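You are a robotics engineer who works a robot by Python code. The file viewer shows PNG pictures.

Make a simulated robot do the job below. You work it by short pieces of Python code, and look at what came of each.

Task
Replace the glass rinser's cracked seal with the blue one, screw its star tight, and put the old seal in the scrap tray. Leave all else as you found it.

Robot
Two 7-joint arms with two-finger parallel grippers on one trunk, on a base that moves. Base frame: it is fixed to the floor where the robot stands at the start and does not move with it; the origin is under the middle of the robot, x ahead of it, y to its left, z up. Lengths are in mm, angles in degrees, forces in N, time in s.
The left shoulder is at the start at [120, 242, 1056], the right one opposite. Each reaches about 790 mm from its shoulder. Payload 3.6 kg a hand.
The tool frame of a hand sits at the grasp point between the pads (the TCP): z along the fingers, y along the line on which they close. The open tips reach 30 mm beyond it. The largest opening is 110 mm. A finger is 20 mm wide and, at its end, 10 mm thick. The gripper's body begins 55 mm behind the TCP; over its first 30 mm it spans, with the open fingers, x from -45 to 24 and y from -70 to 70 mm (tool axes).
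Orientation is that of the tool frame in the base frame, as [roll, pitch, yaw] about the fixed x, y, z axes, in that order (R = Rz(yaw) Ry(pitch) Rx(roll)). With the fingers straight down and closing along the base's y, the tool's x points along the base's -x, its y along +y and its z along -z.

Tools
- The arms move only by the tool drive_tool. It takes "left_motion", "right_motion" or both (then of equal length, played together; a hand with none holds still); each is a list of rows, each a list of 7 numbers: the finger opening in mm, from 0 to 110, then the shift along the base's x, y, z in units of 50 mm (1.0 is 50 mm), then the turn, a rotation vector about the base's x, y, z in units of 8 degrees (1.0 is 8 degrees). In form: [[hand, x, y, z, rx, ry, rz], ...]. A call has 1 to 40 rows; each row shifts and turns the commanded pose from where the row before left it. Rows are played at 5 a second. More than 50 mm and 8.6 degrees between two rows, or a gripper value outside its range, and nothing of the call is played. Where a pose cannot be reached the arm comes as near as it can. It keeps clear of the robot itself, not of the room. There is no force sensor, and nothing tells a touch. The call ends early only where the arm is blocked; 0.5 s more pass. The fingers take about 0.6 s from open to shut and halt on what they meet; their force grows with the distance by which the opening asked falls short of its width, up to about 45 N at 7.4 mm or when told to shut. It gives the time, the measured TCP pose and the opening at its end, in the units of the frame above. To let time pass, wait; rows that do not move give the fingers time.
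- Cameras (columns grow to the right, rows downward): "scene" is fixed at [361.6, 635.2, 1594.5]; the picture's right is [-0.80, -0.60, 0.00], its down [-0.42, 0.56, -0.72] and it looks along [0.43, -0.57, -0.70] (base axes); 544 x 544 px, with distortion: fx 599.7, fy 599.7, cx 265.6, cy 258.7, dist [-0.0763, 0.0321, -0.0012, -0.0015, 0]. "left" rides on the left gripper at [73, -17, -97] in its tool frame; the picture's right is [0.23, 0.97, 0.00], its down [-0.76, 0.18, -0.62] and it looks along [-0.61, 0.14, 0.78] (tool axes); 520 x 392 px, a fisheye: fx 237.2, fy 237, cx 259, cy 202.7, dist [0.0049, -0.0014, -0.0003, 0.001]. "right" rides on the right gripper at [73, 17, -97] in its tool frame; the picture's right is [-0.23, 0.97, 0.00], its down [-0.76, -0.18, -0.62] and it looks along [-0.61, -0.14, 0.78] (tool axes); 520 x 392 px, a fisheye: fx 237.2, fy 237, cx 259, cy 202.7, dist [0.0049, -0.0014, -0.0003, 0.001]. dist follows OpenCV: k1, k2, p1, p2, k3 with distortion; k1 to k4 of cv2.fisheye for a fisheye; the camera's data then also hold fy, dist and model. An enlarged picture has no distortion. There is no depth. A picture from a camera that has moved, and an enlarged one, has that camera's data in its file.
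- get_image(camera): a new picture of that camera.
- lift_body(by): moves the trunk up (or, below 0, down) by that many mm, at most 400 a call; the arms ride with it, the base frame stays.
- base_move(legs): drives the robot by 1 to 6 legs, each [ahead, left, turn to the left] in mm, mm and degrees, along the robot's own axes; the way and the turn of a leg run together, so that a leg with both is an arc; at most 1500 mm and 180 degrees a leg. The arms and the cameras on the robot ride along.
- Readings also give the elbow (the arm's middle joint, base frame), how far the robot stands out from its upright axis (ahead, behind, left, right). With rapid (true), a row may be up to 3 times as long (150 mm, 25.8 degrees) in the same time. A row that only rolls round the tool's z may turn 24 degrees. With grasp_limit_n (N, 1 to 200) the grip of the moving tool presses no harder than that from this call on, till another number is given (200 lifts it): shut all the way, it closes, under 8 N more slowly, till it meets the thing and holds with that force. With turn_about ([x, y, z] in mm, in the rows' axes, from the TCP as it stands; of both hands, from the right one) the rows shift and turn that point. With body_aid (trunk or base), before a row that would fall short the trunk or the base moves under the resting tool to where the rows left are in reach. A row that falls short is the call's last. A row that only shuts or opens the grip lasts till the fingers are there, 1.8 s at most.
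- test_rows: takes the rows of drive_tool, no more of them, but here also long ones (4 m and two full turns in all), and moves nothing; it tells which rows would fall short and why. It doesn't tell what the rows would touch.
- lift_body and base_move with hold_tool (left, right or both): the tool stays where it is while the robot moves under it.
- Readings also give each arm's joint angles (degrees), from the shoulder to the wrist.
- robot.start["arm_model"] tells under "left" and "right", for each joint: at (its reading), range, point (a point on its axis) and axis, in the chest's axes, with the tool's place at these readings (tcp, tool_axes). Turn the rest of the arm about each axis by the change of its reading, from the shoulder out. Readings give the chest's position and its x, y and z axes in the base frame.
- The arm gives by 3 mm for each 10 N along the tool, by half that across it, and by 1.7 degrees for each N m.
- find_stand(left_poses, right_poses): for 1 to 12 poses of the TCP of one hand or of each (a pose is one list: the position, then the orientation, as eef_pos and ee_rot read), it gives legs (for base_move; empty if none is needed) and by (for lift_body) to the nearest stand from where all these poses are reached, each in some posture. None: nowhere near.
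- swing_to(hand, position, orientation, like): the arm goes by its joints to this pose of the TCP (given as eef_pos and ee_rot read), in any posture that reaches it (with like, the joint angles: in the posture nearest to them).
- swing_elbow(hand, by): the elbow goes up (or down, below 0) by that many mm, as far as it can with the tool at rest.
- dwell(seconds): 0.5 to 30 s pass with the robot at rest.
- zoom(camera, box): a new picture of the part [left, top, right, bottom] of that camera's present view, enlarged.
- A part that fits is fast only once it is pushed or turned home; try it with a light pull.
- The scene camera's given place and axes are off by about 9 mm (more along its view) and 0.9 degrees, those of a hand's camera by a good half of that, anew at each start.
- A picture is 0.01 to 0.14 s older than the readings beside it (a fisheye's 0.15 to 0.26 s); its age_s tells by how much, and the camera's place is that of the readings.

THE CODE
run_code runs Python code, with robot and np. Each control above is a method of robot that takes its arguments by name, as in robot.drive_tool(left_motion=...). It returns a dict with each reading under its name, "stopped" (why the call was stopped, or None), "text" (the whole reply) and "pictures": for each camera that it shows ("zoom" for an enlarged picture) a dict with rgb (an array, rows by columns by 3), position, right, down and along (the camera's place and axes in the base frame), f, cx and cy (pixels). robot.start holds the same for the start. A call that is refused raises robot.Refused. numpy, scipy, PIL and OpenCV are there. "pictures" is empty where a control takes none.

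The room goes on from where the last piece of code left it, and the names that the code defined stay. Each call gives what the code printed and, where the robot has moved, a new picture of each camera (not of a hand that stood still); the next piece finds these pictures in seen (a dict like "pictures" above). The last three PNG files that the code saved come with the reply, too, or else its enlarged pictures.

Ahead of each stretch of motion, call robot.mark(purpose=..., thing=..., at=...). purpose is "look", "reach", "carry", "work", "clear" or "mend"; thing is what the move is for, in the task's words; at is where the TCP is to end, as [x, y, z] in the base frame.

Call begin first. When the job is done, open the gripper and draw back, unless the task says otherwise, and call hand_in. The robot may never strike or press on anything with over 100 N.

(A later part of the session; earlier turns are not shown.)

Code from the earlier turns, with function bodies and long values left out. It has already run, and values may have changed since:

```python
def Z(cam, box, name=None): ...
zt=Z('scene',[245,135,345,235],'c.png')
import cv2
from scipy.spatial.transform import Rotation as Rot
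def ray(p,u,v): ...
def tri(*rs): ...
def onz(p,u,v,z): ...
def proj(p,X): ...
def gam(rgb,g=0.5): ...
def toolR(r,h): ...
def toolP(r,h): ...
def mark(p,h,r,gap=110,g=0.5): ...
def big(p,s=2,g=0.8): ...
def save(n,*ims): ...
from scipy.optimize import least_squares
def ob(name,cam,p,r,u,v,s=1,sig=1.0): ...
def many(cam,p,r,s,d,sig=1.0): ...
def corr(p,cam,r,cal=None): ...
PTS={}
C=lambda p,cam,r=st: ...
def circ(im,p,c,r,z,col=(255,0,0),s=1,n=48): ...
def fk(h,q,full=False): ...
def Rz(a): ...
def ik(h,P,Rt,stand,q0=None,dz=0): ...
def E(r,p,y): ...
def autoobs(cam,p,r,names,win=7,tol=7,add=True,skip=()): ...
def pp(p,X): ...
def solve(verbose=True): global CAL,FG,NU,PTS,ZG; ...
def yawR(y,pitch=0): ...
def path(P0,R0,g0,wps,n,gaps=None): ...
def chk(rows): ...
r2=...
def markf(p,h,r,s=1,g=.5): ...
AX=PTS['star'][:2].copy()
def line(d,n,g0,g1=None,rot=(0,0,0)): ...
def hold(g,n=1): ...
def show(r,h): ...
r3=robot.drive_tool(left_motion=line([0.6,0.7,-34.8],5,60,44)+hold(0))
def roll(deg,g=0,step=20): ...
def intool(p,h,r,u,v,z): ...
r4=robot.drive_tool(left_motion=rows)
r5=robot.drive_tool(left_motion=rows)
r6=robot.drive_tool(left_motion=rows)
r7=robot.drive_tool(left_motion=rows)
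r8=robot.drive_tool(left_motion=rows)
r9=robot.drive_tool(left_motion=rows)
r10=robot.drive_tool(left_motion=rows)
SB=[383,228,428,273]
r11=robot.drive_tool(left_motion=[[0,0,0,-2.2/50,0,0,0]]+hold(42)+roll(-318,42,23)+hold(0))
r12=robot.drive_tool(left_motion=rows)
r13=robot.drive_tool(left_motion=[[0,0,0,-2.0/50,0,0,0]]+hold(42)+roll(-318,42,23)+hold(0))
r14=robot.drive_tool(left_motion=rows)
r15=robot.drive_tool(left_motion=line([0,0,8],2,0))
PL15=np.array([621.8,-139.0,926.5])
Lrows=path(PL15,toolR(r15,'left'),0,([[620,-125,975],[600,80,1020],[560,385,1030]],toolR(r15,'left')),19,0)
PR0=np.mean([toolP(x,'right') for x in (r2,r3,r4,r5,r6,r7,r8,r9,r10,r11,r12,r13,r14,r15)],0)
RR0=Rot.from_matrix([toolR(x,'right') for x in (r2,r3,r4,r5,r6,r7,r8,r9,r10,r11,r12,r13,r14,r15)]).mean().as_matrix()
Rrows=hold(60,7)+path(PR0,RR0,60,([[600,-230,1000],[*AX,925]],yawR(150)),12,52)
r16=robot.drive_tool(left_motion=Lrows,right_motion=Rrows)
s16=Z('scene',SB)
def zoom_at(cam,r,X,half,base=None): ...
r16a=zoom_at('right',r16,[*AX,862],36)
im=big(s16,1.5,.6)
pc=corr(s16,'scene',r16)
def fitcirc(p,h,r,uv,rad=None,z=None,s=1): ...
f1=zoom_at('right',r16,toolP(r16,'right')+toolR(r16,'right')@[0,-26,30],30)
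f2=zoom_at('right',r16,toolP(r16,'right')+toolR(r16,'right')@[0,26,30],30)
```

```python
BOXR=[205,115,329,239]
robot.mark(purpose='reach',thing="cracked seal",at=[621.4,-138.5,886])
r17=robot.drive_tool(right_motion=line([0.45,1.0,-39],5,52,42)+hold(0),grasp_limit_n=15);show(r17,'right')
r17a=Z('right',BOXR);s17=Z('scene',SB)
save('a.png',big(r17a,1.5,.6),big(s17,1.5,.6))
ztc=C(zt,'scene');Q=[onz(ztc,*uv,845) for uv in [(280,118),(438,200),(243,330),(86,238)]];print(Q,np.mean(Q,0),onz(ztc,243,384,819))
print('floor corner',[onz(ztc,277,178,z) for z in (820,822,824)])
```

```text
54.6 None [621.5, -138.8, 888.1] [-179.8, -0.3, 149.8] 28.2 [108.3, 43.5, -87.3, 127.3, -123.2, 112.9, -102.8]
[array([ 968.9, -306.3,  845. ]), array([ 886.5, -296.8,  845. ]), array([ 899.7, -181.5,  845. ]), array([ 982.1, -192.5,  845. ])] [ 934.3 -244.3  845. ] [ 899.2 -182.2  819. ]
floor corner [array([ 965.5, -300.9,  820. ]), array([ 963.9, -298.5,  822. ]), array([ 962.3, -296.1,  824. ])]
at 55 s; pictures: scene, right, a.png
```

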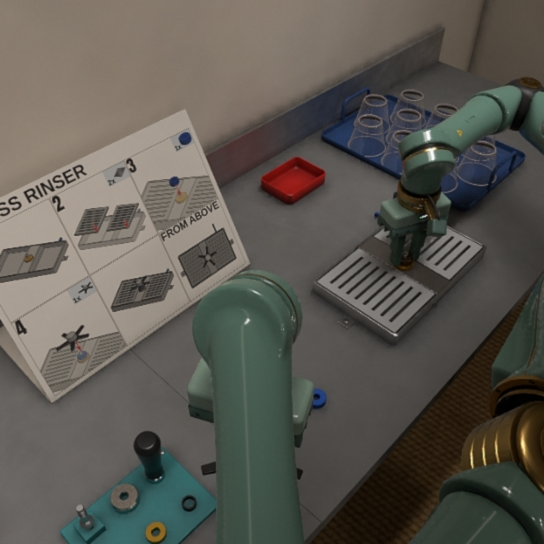

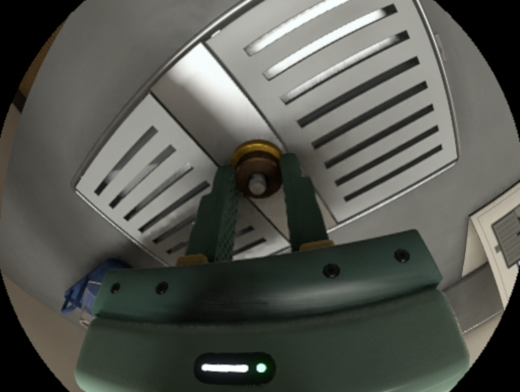

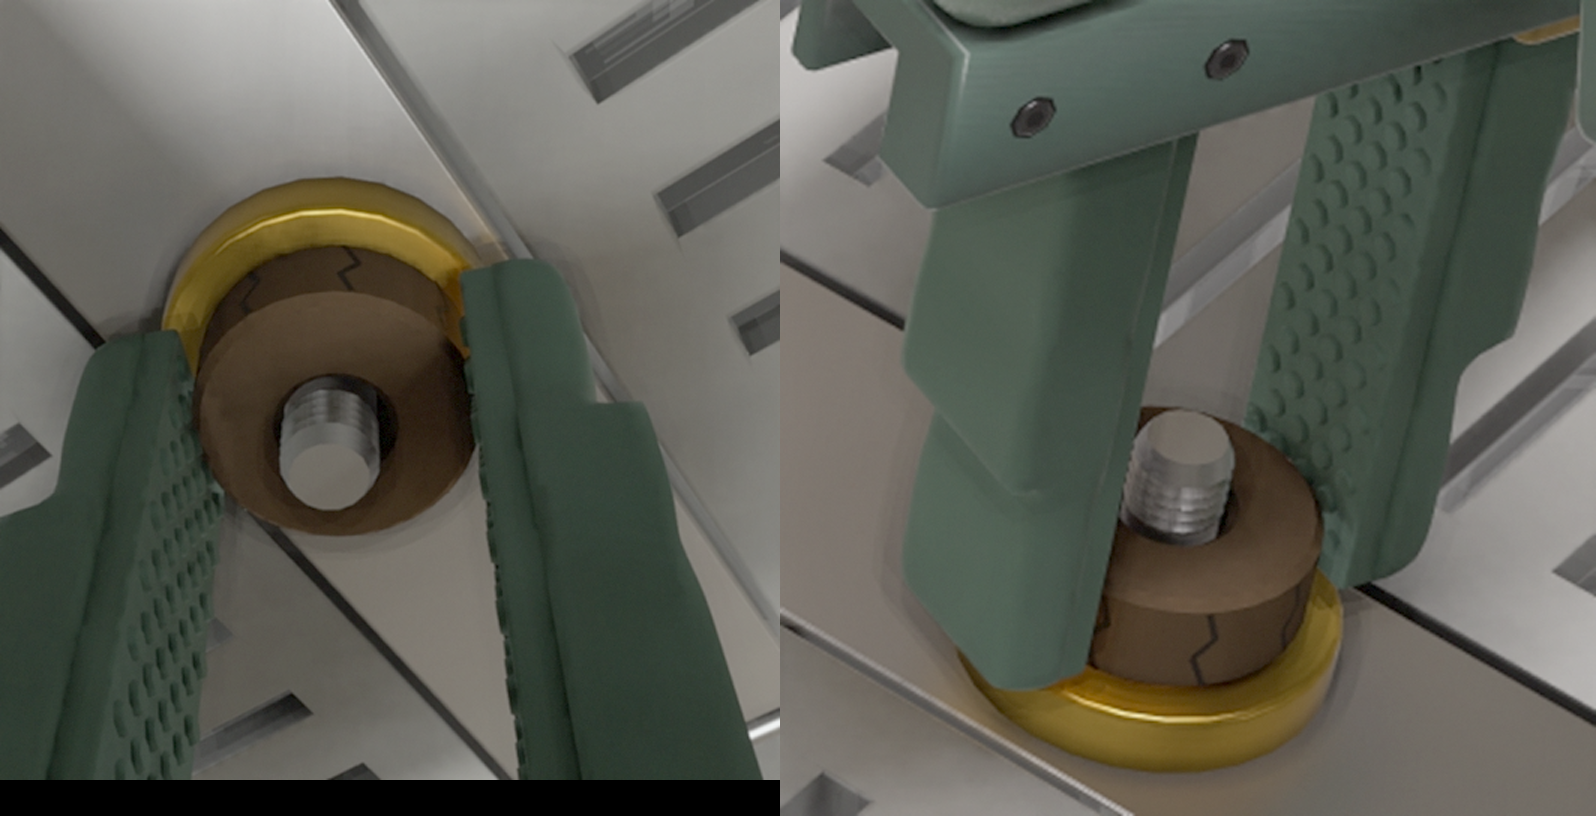

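```python
with np.printoptions(precision=2):
    print('seal',fitcirc(r17a,'right',r17,[(336,292),(336,535),(199,420),(250,316),(430,323),(420,512),(240,503)],rad=14.8,s=1.5))
    print('stud',fitcirc(r17a,'right',r17,[(329,444),(329,509),(288,477),(369,477)],z=11,s=1.5))
CR=np.array([621.45,-138.2,886.0]);RRc=yawR(150)
Rt=yawR(155,12);print(Rt[:,2]*100)
up=line([0,0,28],3,0)
up=[[0,0,0,d/50,0,0,0] for d in (4,10,14)]
rest=path(CR+[0,0,28],RRc,0,([[640,-146,935],[800,-200,935],[914,-243,900]],Rt),11,0)
rows=up+rest
print(chk(rows),robot.test_rows(right_motion=rows+line([4,0,-42],4,0))['text'])
```

```text
seal (array([-0.23,  1.11, 23.81]), np.float64(0.3954419520820345))
stud (array([1.98, 0.73, 3.83]), np.float64(0.030656719073275607))
[ 20.8   0.  -97.8]
max step 42.5 mm 1.5 deg every row is in reach
at 55 s; pictures: scene
```

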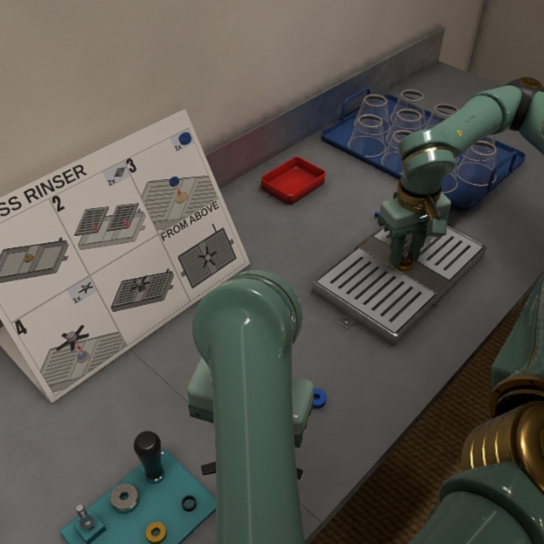

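```python
robot.mark(purpose='carry',thing="cracked seal",at=[920,-243,858])
r18=robot.drive_tool(right_motion=rows);show(r18,'right')
r18a=zoom_at('right',r18,[934,-244,835],100);s18=Z('scene',[245,135,345,235])
im=big(r18a,1.5,.7);pc=corr(r18a,'right',r18)
for X in Q: u,v=(proj(pc,X)[0]+.5)*1.5;cv2.circle(im,(int(u),int(v)),4,(0,255,0),-1)
circ(im,pc,[926,-243],15,822,(255,255,0),s=1.5)
save('a.png',im,big(s18,1.4,.7))
```

```text
57.8 None [913.5, -243.5, 899.1] [175.3, 10.5, 154.6] 28.1 [111.6, 27.6, -94.2, 54.6, -120.2, 97.1, -157.2]
at 58 s; pictures: scene, right, a.png
```

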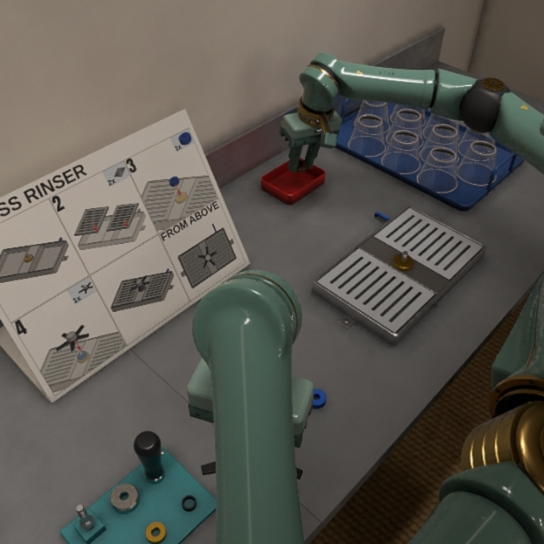

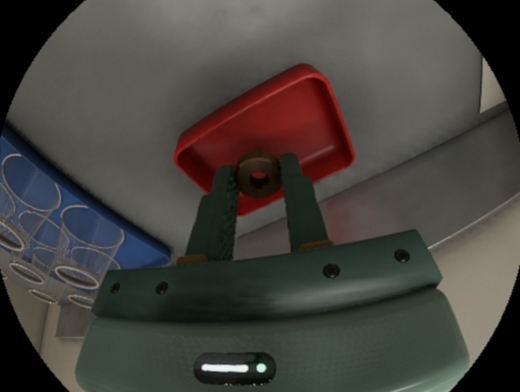

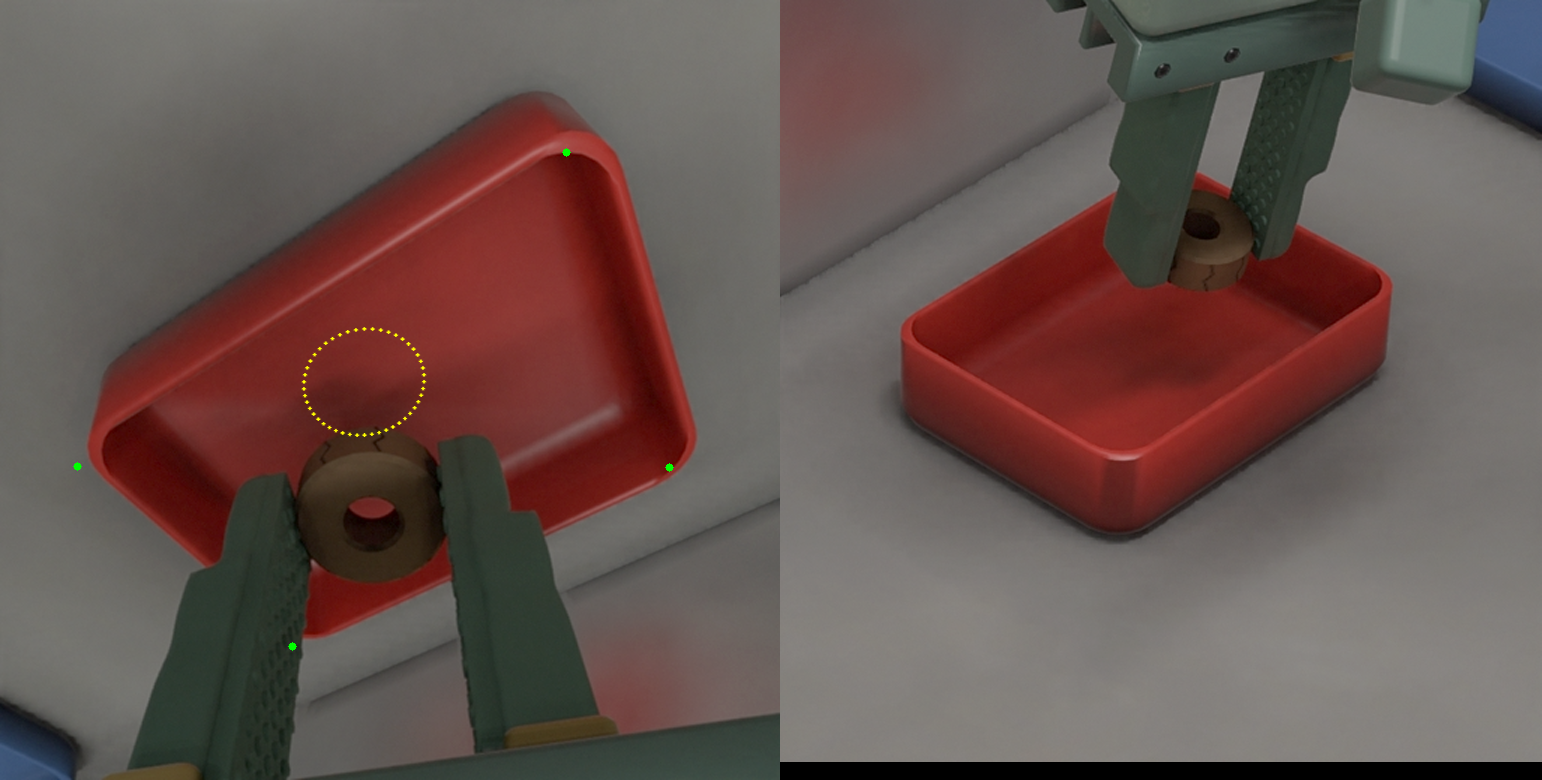

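```python
pc=corr(r18a,'right',r18)
print(tri(ray(ztc,243,326),ray(pc,590/1.5,138/1.5)),tri(ray(ztc,437,200),ray(pc,90/1.5,445/1.5)),tri(ray(ztc,87,238),ray(pc,692/1.5,455/1.5)),tri(ray(ztc,243,381),ray(pc,550/1.5,93/1.5)))
CR=np.array([914,-243,900.]);tgt=np.array([918,-241,860.])
rows=line(tgt-CR,4,0)+hold(42)
Rb=yawR(155)
BL=PTS['blue'][:2]
go=[[42,0,0,d/50,0,0,0] for d in (8,18)]+path(tgt+[0,0,26],Rt,42,([[895,-230,920],[740,-70,945],[615,150,920],[*BL,885]],Rb,0.7),18,52)
print(chk(go),robot.test_rows(right_motion=rows+go+line([0,0,-35],4,44))['text'])
robot.mark(purpose='carry',thing="cracked seal",at=list(tgt))
r19=robot.drive_tool(right_motion=rows);show(r19,'right')
save('a.png',big(Z('right',BOXR),1,.6),big(Z('scene',[245,135,345,235]),1,.7))
```

```text
(array([ 897.6, -177.9,  850.2]), [0.2158574825102616, 0.2158574825103995]) (array([ 880.6, -283.8,  854.8]), [0.8976857702749662, 0.8976857702748887]) (array([ 977.3, -187. ,  850.1]), [0.15589725129432008, 0.1558972512941784]) (array([ 897.3, -177.8,  824.7]), [0.8991287948005563, 0.8991287948007388])
max step 45.7 mm 1.2 deg every row is in reach
59.0 None [917.4, -240.0, 860.9] [174.9, 10.7, 154.5] 42.3 [107.3, 27.2, -93.6, 53.9, -120.3, 92.1, -154.9]
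at 59 s; pictures: scene, right, a.png
```

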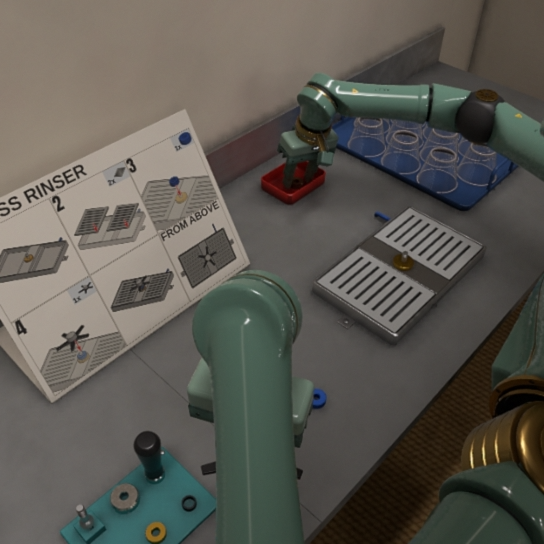

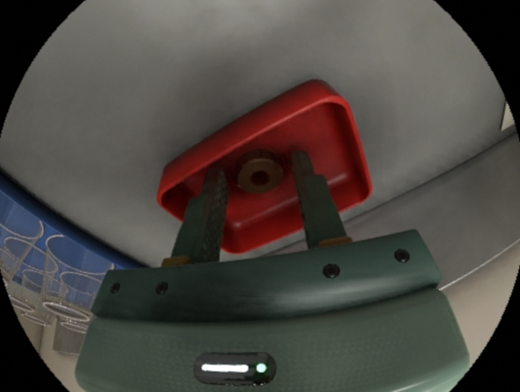

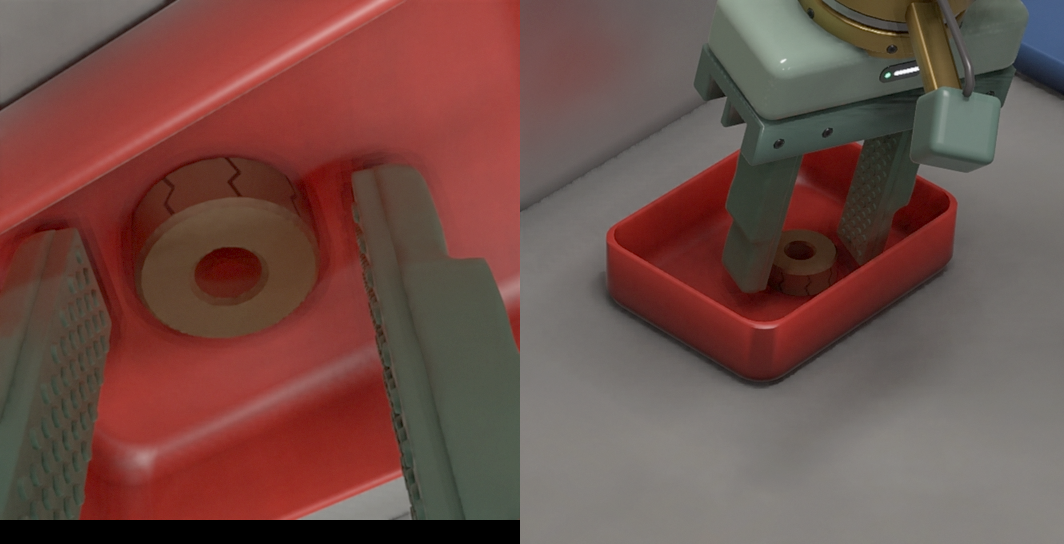

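```python
robot.mark(purpose='reach',thing="blue seal",at=[597,180,851])
r20=robot.drive_tool(right_motion=go);show(r20,'right')
r20a=zoom_at('right',r20,[*BL,827],36)
im=big(r20a,2,.6);pc=corr(r20a,'right',r20);circ(im,pc,BL,14.8,830.7,s=2)
save('a.png',im)
l20=zoom_at('left',r20,[*BL,827],30) ; save('b.png',big(l20,1,.6),big(Z('scene',[290,370,345,425]),1,.6))
```

```text
63.4 None [596.9, 180.5, 885.7] [-179.8, 0.0, 155.0] 50.9 [107.2, -17.2, -87.3, 80.3, -126.9, 113.4, -94.8]
at 63 s; pictures: scene, right, a.png, b.png
```

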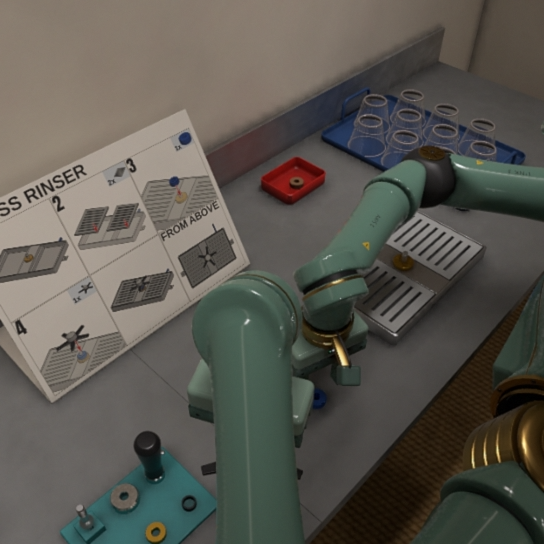

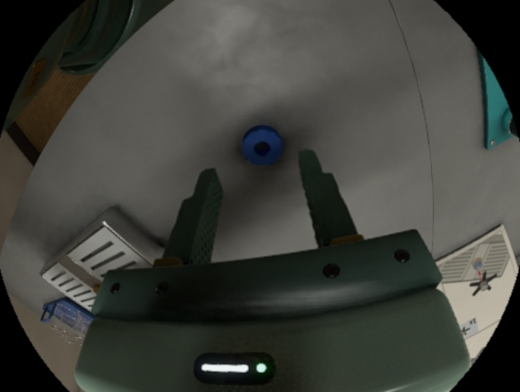

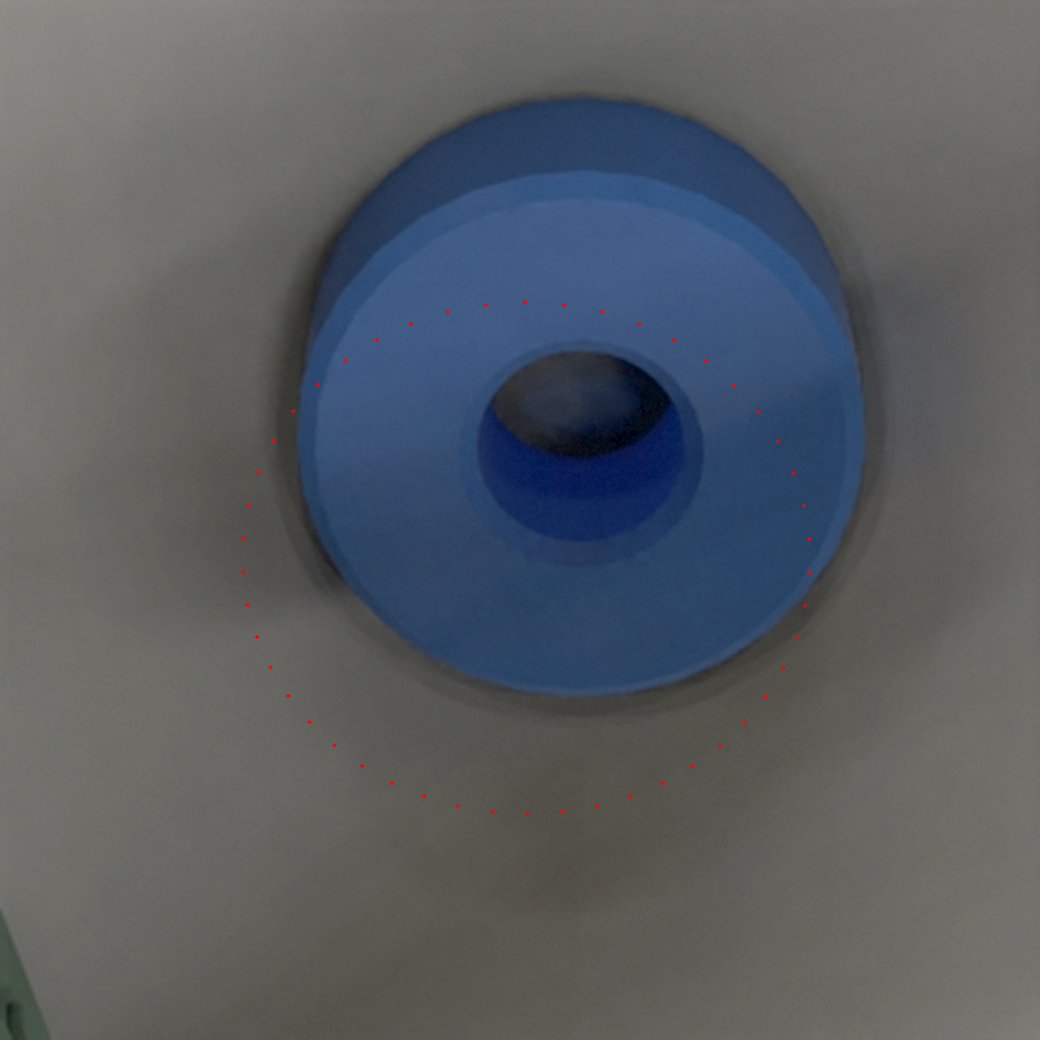

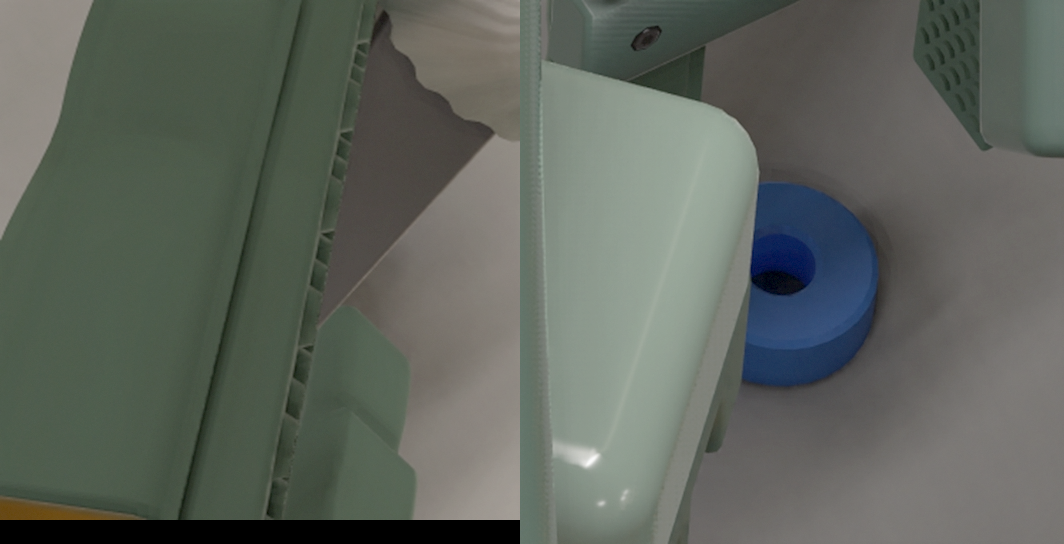

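```python
g=robot.get_image(camera='right');print(g['text']);print({k:v for k,v in r20a.items() if k!='rgb'})
r20b=zoom_at('right',r20,[*BL,827],36);print({k:v for k,v in r20b.items() if k!='rgb'})
im=big(r20b,1,.6);pc=corr(r20b,'right',r20);circ(im,pc,BL,14.8,830.7,s=1)
s20=Z('scene',[290,370,345,425]);pc=corr(s20,'scene',r20);im2=big(s20,1,.6);circ(im2,pc,BL,14.8,830.7)
for sy in (-1,1):
    for sx in (-1,1):
        q=proj(pc,toolP(r20,'right')+toolR(r20,'right')@np.array([sx*FG[0],sy*(26+FG[1]),FG[2]]))[0];cv2.circle(im2,(int(q[0]),int(q[1])),3,(255,255,0),-1)
save('a.png',im,im2)
print(fitcirc(r20a,'right',r20,[(581,171),(580,694),(298,438),(864,438)],rad=14.8,s=2))
```

```text
taken
{'position': array([537.4, 228. , 981.2]), 'right': array([ 0.6,  0.8, -0. ]), 'down': array([ 0.6, -0.5,  0.6]), 'along': array([ 0.5, -0.4, -0.8]), 'f': 1613.8, 'cx': 266.9, 'cy': 599.3, 'age_s': 0.194}
{'position': array([537.4, 228. , 981.2]), 'right': array([ 0.6,  0.8, -0. ]), 'down': array([ 0.6, -0.5,  0.6]), 'along': array([ 0.5, -0.4, -0.8]), 'f': 1613.8, 'cx': 266.9, 'cy': 599.3, 'age_s': 0.194}
(array([ 69.1,   6.4, -96.9]), np.float64(8.43769498715119e-13))
at 63 s; pictures: a.png
```

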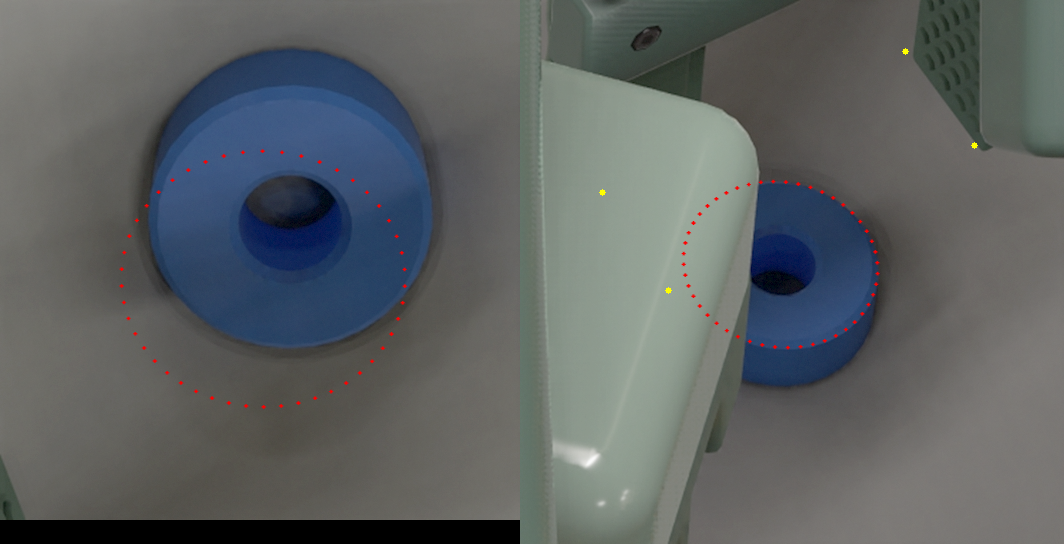

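```python
r21=robot.dwell(seconds=0.5);show(r21,'right')
r21a=zoom_at('right',r21,[*BL,827],36)
im=big(r21a,2,.6);pc=corr(r21a,'right',r21);circ(im,pc,BL,14.8,830.7,s=2)
s21=Z('scene',[290,370,345,425]);pc=corr(s21,'scene',r21);im2=big(s21,1,.6)
for sy in (-1,1):
    for sx in (-1,1):
        q=proj(pc,toolP(r21,'right')+toolR(r21,'right')@np.array([sx*FG[0],sy*(26+FG[1]),FG[2]]))[0];cv2.circle(im2,(int(q[0]),int(q[1])),3,(255,255,0),-1)
save('a.png',im);save('b.png',im2)
```

```text
63.9 None [597.3, 180.1, 886.0] [180.0, 0.1, 155.2] 50.9 [107.2, -17.1, -87.2, 80.5, -126.9, 113.3, -94.7]
at 64 s; pictures: scene, a.png, b.png
```

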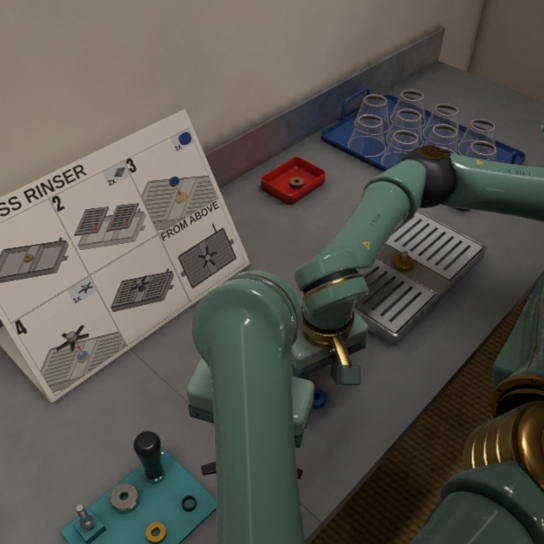

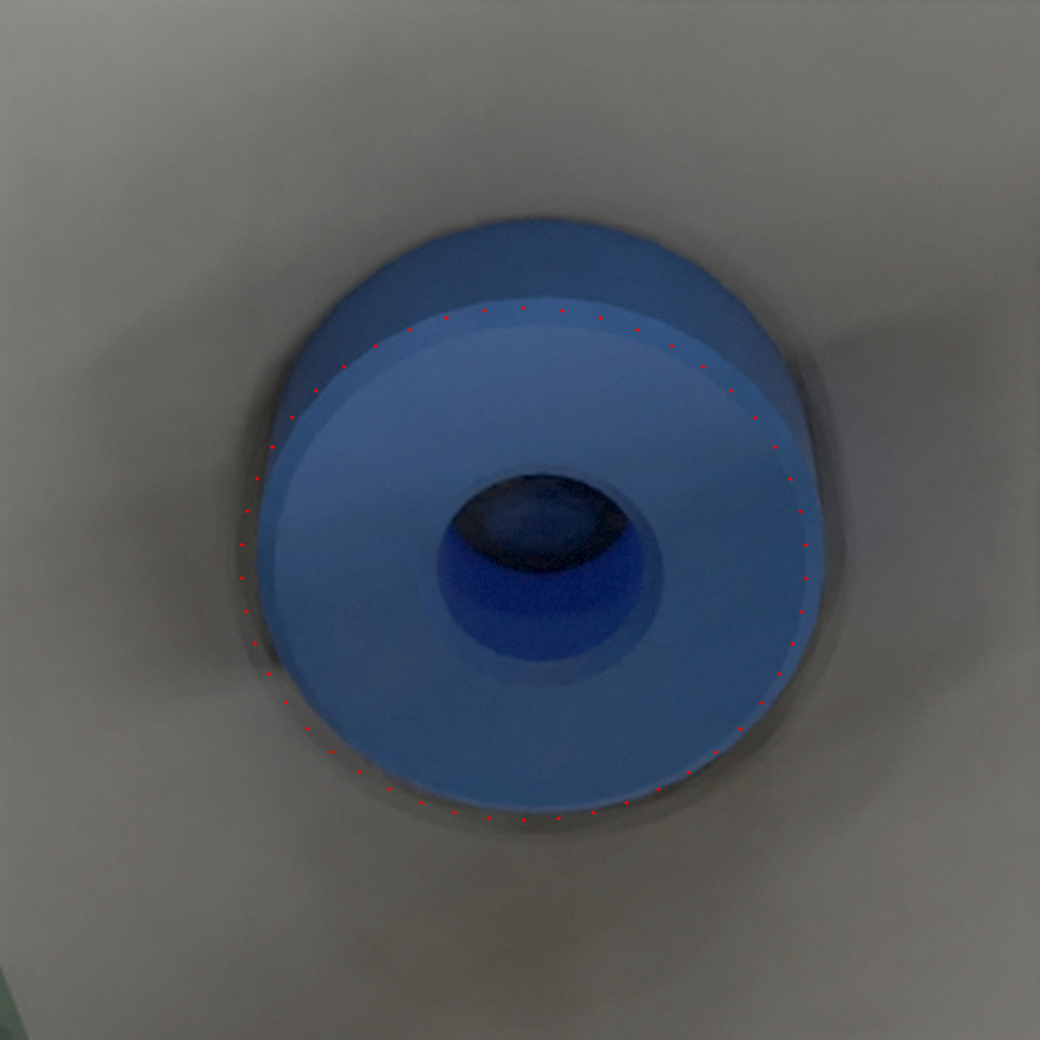

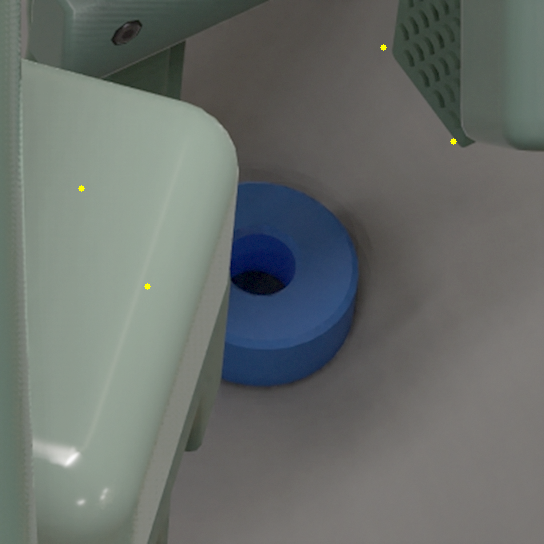

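```python
c,e=fitcirc(r21a,'right',r21,[(541,296),(538,814),(258,562),(823,562)],z=55.8,s=2);print(c,e)
d=toolR(r21,'right')@np.array([c[0],c[1]-0.8,0]);d[2]=-34;print(d)
robot.mark(purpose='reach',thing="blue seal",at=[596.5,180.5,852])
r22=robot.drive_tool(right_motion=line(d,5,51,42)+hold(0),grasp_limit_n=20);show(r22,'right')
CR=np.array([*BL,885.])+d
r22a=Z('right',BOXR)
save('a.png',big(r17a,1.5,.6),big(r22a,1.5,.6))
```

```text
[ 0.6  0.7 14.9] 0.06643622936100968
[ -0.5   0.2 -34. ]
66.2 None [597.6, 180.1, 851.7] [-179.7, -0.1, 155.2] 28.5 [103.5, -17.2, -90.2, 80.2, -128.0, 110.1, -93.3]
at 66 s; pictures: scene, right, a.png
```

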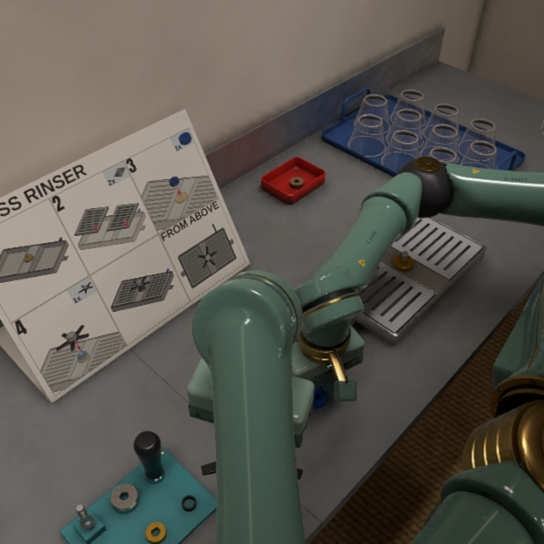

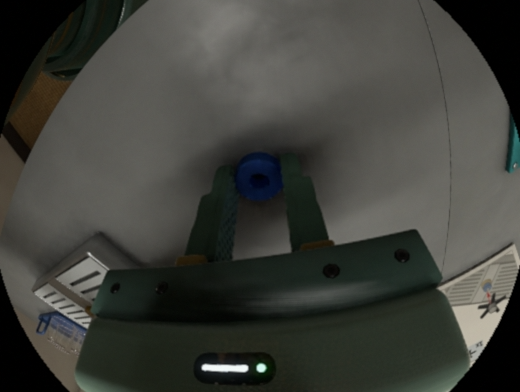

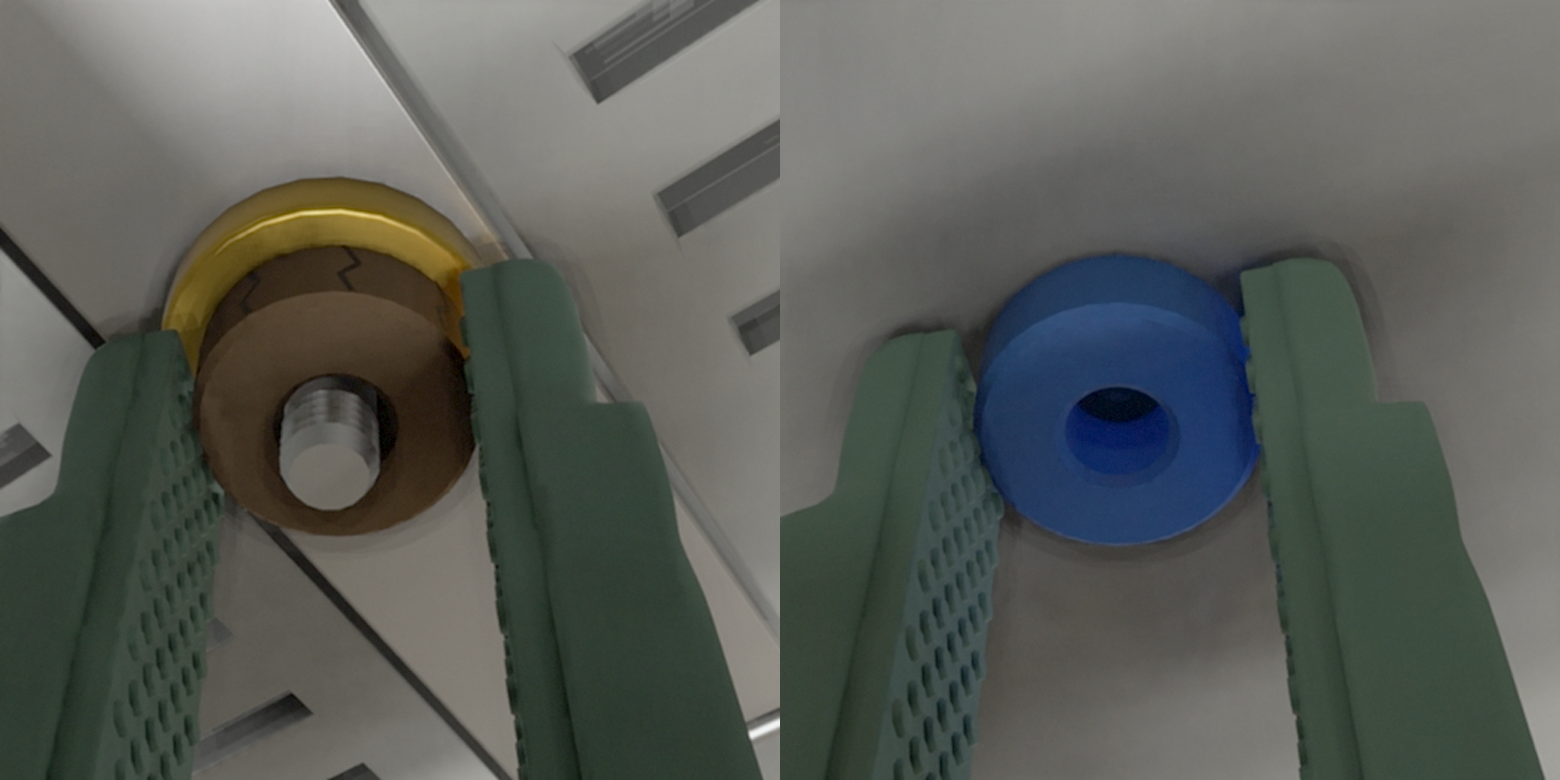

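```python
tgt=np.array([621.1,-138.9,912.])
rows=path(CR,Rb,0,([[598,168,885],[610,20,925],[620.5,-125,922],tgt],Rb),13,0);print(chk(rows))
robot.mark(purpose='carry',thing="blue seal",at=[621.1,-138.9,886.5])
r23=robot.drive_tool(right_motion=rows+hold(0,1));show(r23,'right');CR=tgt
r23a=Z('right',BOXR);s23=Z('scene',SB)
im=big(s23,1.5,.6);pc=corr(s23,'scene',r23)
for z in (880,891.3): circ(im,pc,AX,14.8,z,s=1.5)
im2=big(r23a,1.5,.6);pc=corr(r23a,'right',r23);circ(im2,pc,AX,18.6,ZG,(0,255,0),s=1.5)
save('a.png',im2,im)
```

```text
max step 41.5 mm 0.0 deg
69.2 None [621.4, -139.1, 911.4] [-179.7, -0.2, 155.2] 28.5 [110.6, 43.2, -85.2, 126.8, -121.3, 116.1, -109.8]
at 69 s; pictures: scene, right, a.png
```

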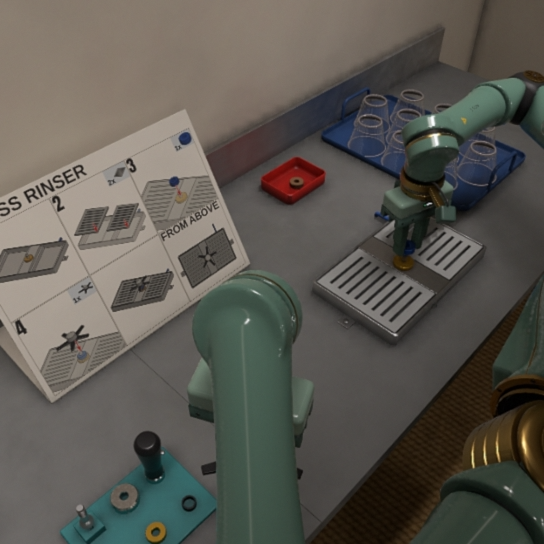

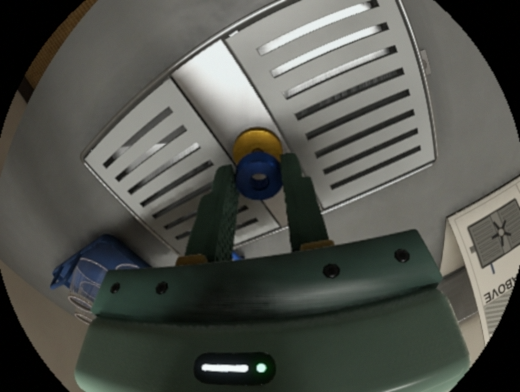

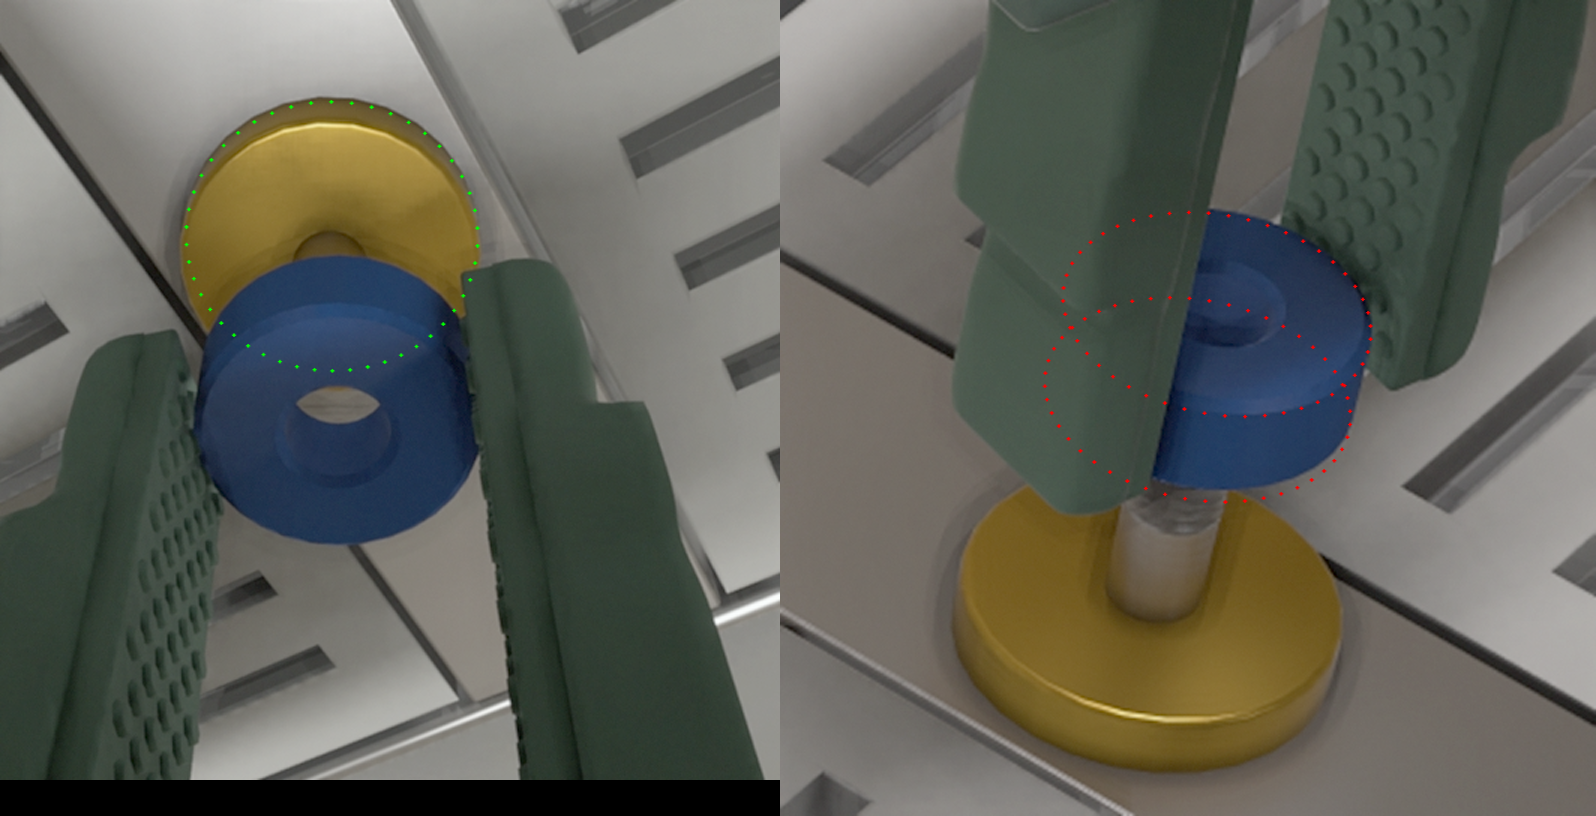

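```python
with np.printoptions(precision=2):
    print('seal',fitcirc(r23a,'right',r23,[(337,303),(338,544),(199,425),(250,333),(420,328),(420,522),(250,520)],z=22.0,s=1.5))
    print('hole',fitcirc(r23a,'right',r23,[(338,385),(338,475),(285,430),(391,430)],z=22.0,s=1.5))
    print('brass top',fitcirc(r23a,'right',r23,[(330,124),(255,146),(405,146),(184,245),(477,245)],z=58.7,s=1.5))
    print('brass top r17',fitcirc(r17a,'right',r17,[(330,211),(250,229),(415,231),(168,330)],z=34.6,s=1.5))
    print('stud foot',intool(r23a,'right',r23,329/1.5,231/1.5,58.4))
    print('expected',toolR(r23,'right').T@(np.array([*AX,853])-toolP(r23,'right')))
```

```text
seal (array([-0.3 ,  1.15, 14.78]), np.float64(0.2974637260501467))
hole (array([-0.1 ,  1.07,  5.55]), np.float64(0.04682917368104356))
brass top (array([-0.18, -0.05, 18.31]), np.float64(0.23619522858974307))
brass top r17 (array([ 0.15,  0.38, 18.09]), np.float64(0.0070807502049028415))
stud foot [ 4.95  0.96 58.4 ]
expected [ 0.15  0.02 58.4 ]
at 69 s; pictures: none, as the robot has not moved
```

```python
d=toolR(r23,'right')@np.array([0,-1.0,0]);d[2]=0
rows=[[0,d[0]/50,d[1]/50,-2/50,0,0,0]]+[[0,0,0,-z/50,0,0,0] for z in (3,4,5,5,4.5,2.8)]
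robot.mark(purpose='carry',thing="blue seal",at=[620.7,-139.8,886])
r24=robot.drive_tool(right_motion=rows+hold(0));show(r24,'right');CR=CR+50*np.array(rows)[:,1:4].sum(0);print(CR)
r24a=Z('right',BOXR);s24=Z('scene',SB)
save('a.png',big(r24a,1.5,.6),big(s24,1.5,.6))
```

```text
70.9 None [621.6, -139.5, 887.8] [-179.8, -0.1, 155.2] 28.5 [107.6, 43.6, -86.9, 127.6, -124.0, 113.3, -108.3]
[ 620.7 -139.8  885.7]
at 71 s; pictures: scene, right, a.png
```

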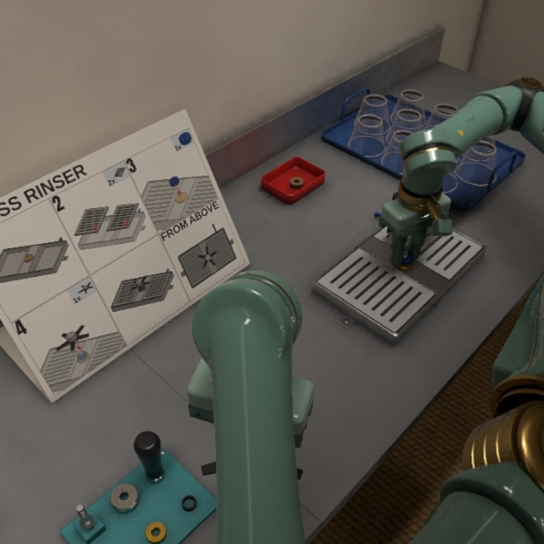

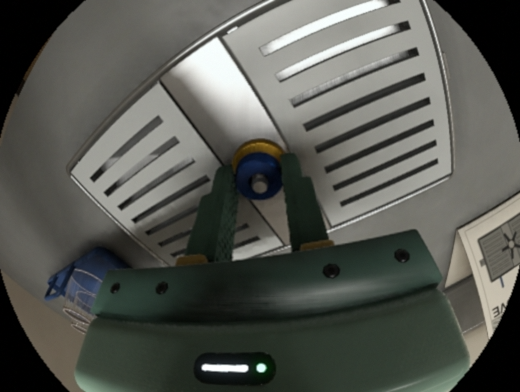

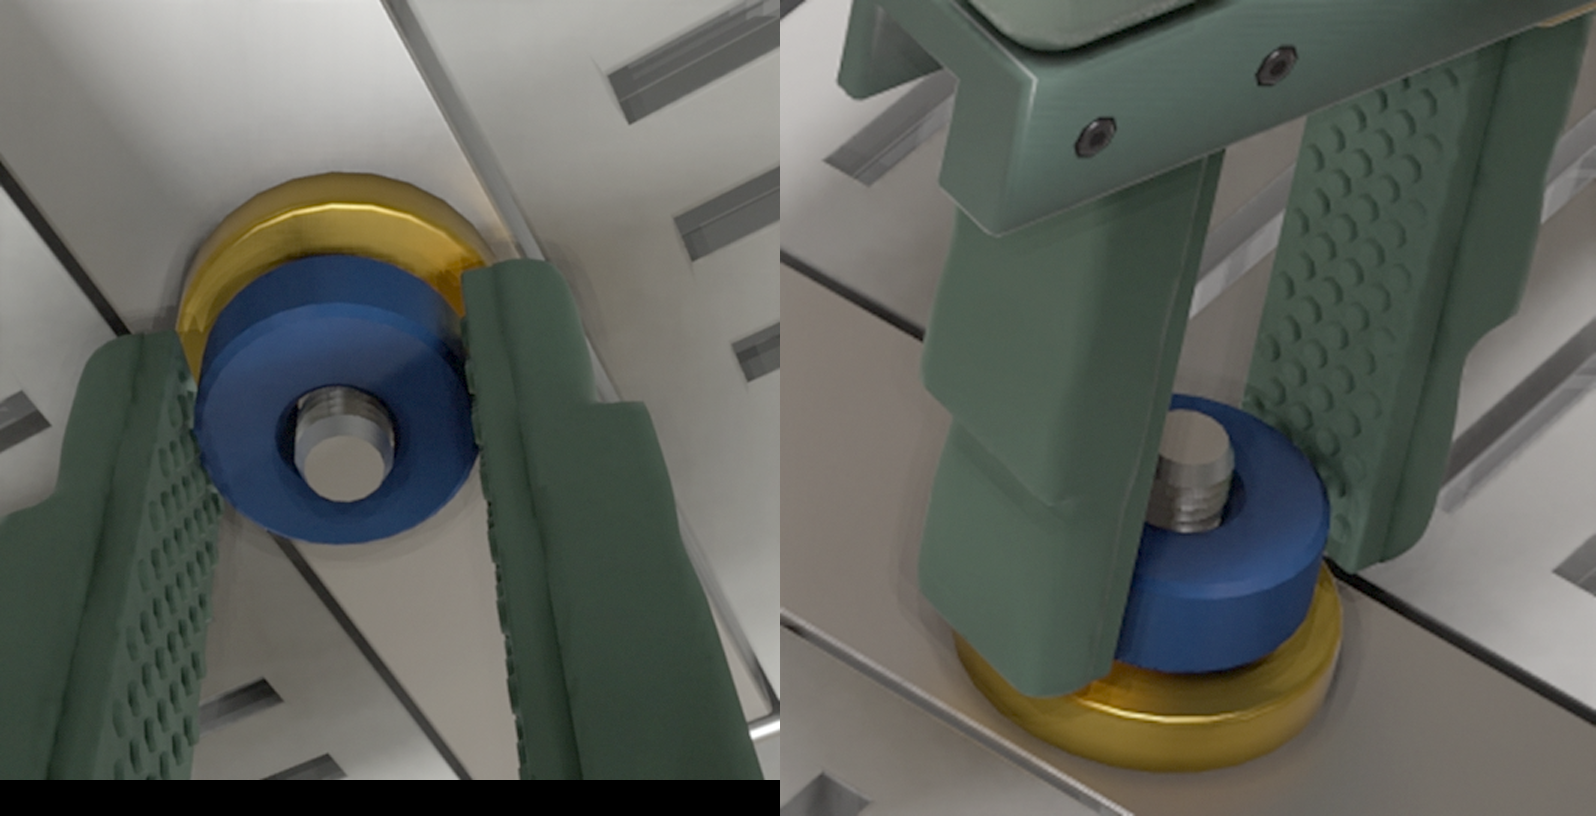

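```python
d=toolR(r23,'right')@np.array([0,0.4,0]);d[2]=-3.8
robot.mark(purpose='work',thing="blue seal",at=[620.9,-139.4,885.5])
r25=robot.drive_tool(right_motion=line(d,2,0)+hold(0));show(r25,'right');CR=CR+d;print(CR)
r25a=Z('right',BOXR);s25=Z('scene',SB)
save('a.png',big(r25a,1.5,.6),big(s25,1.5,.6))
```

```text
71.6 None [621.2, -138.6, 886.6] [-179.7, -0.1, 155.2] 28.5 [107.4, 43.4, -87.2, 127.4, -124.2, 113.2, -108.2]
[ 620.8 -139.4  881.9]
at 72 s; pictures: scene, a.png
```

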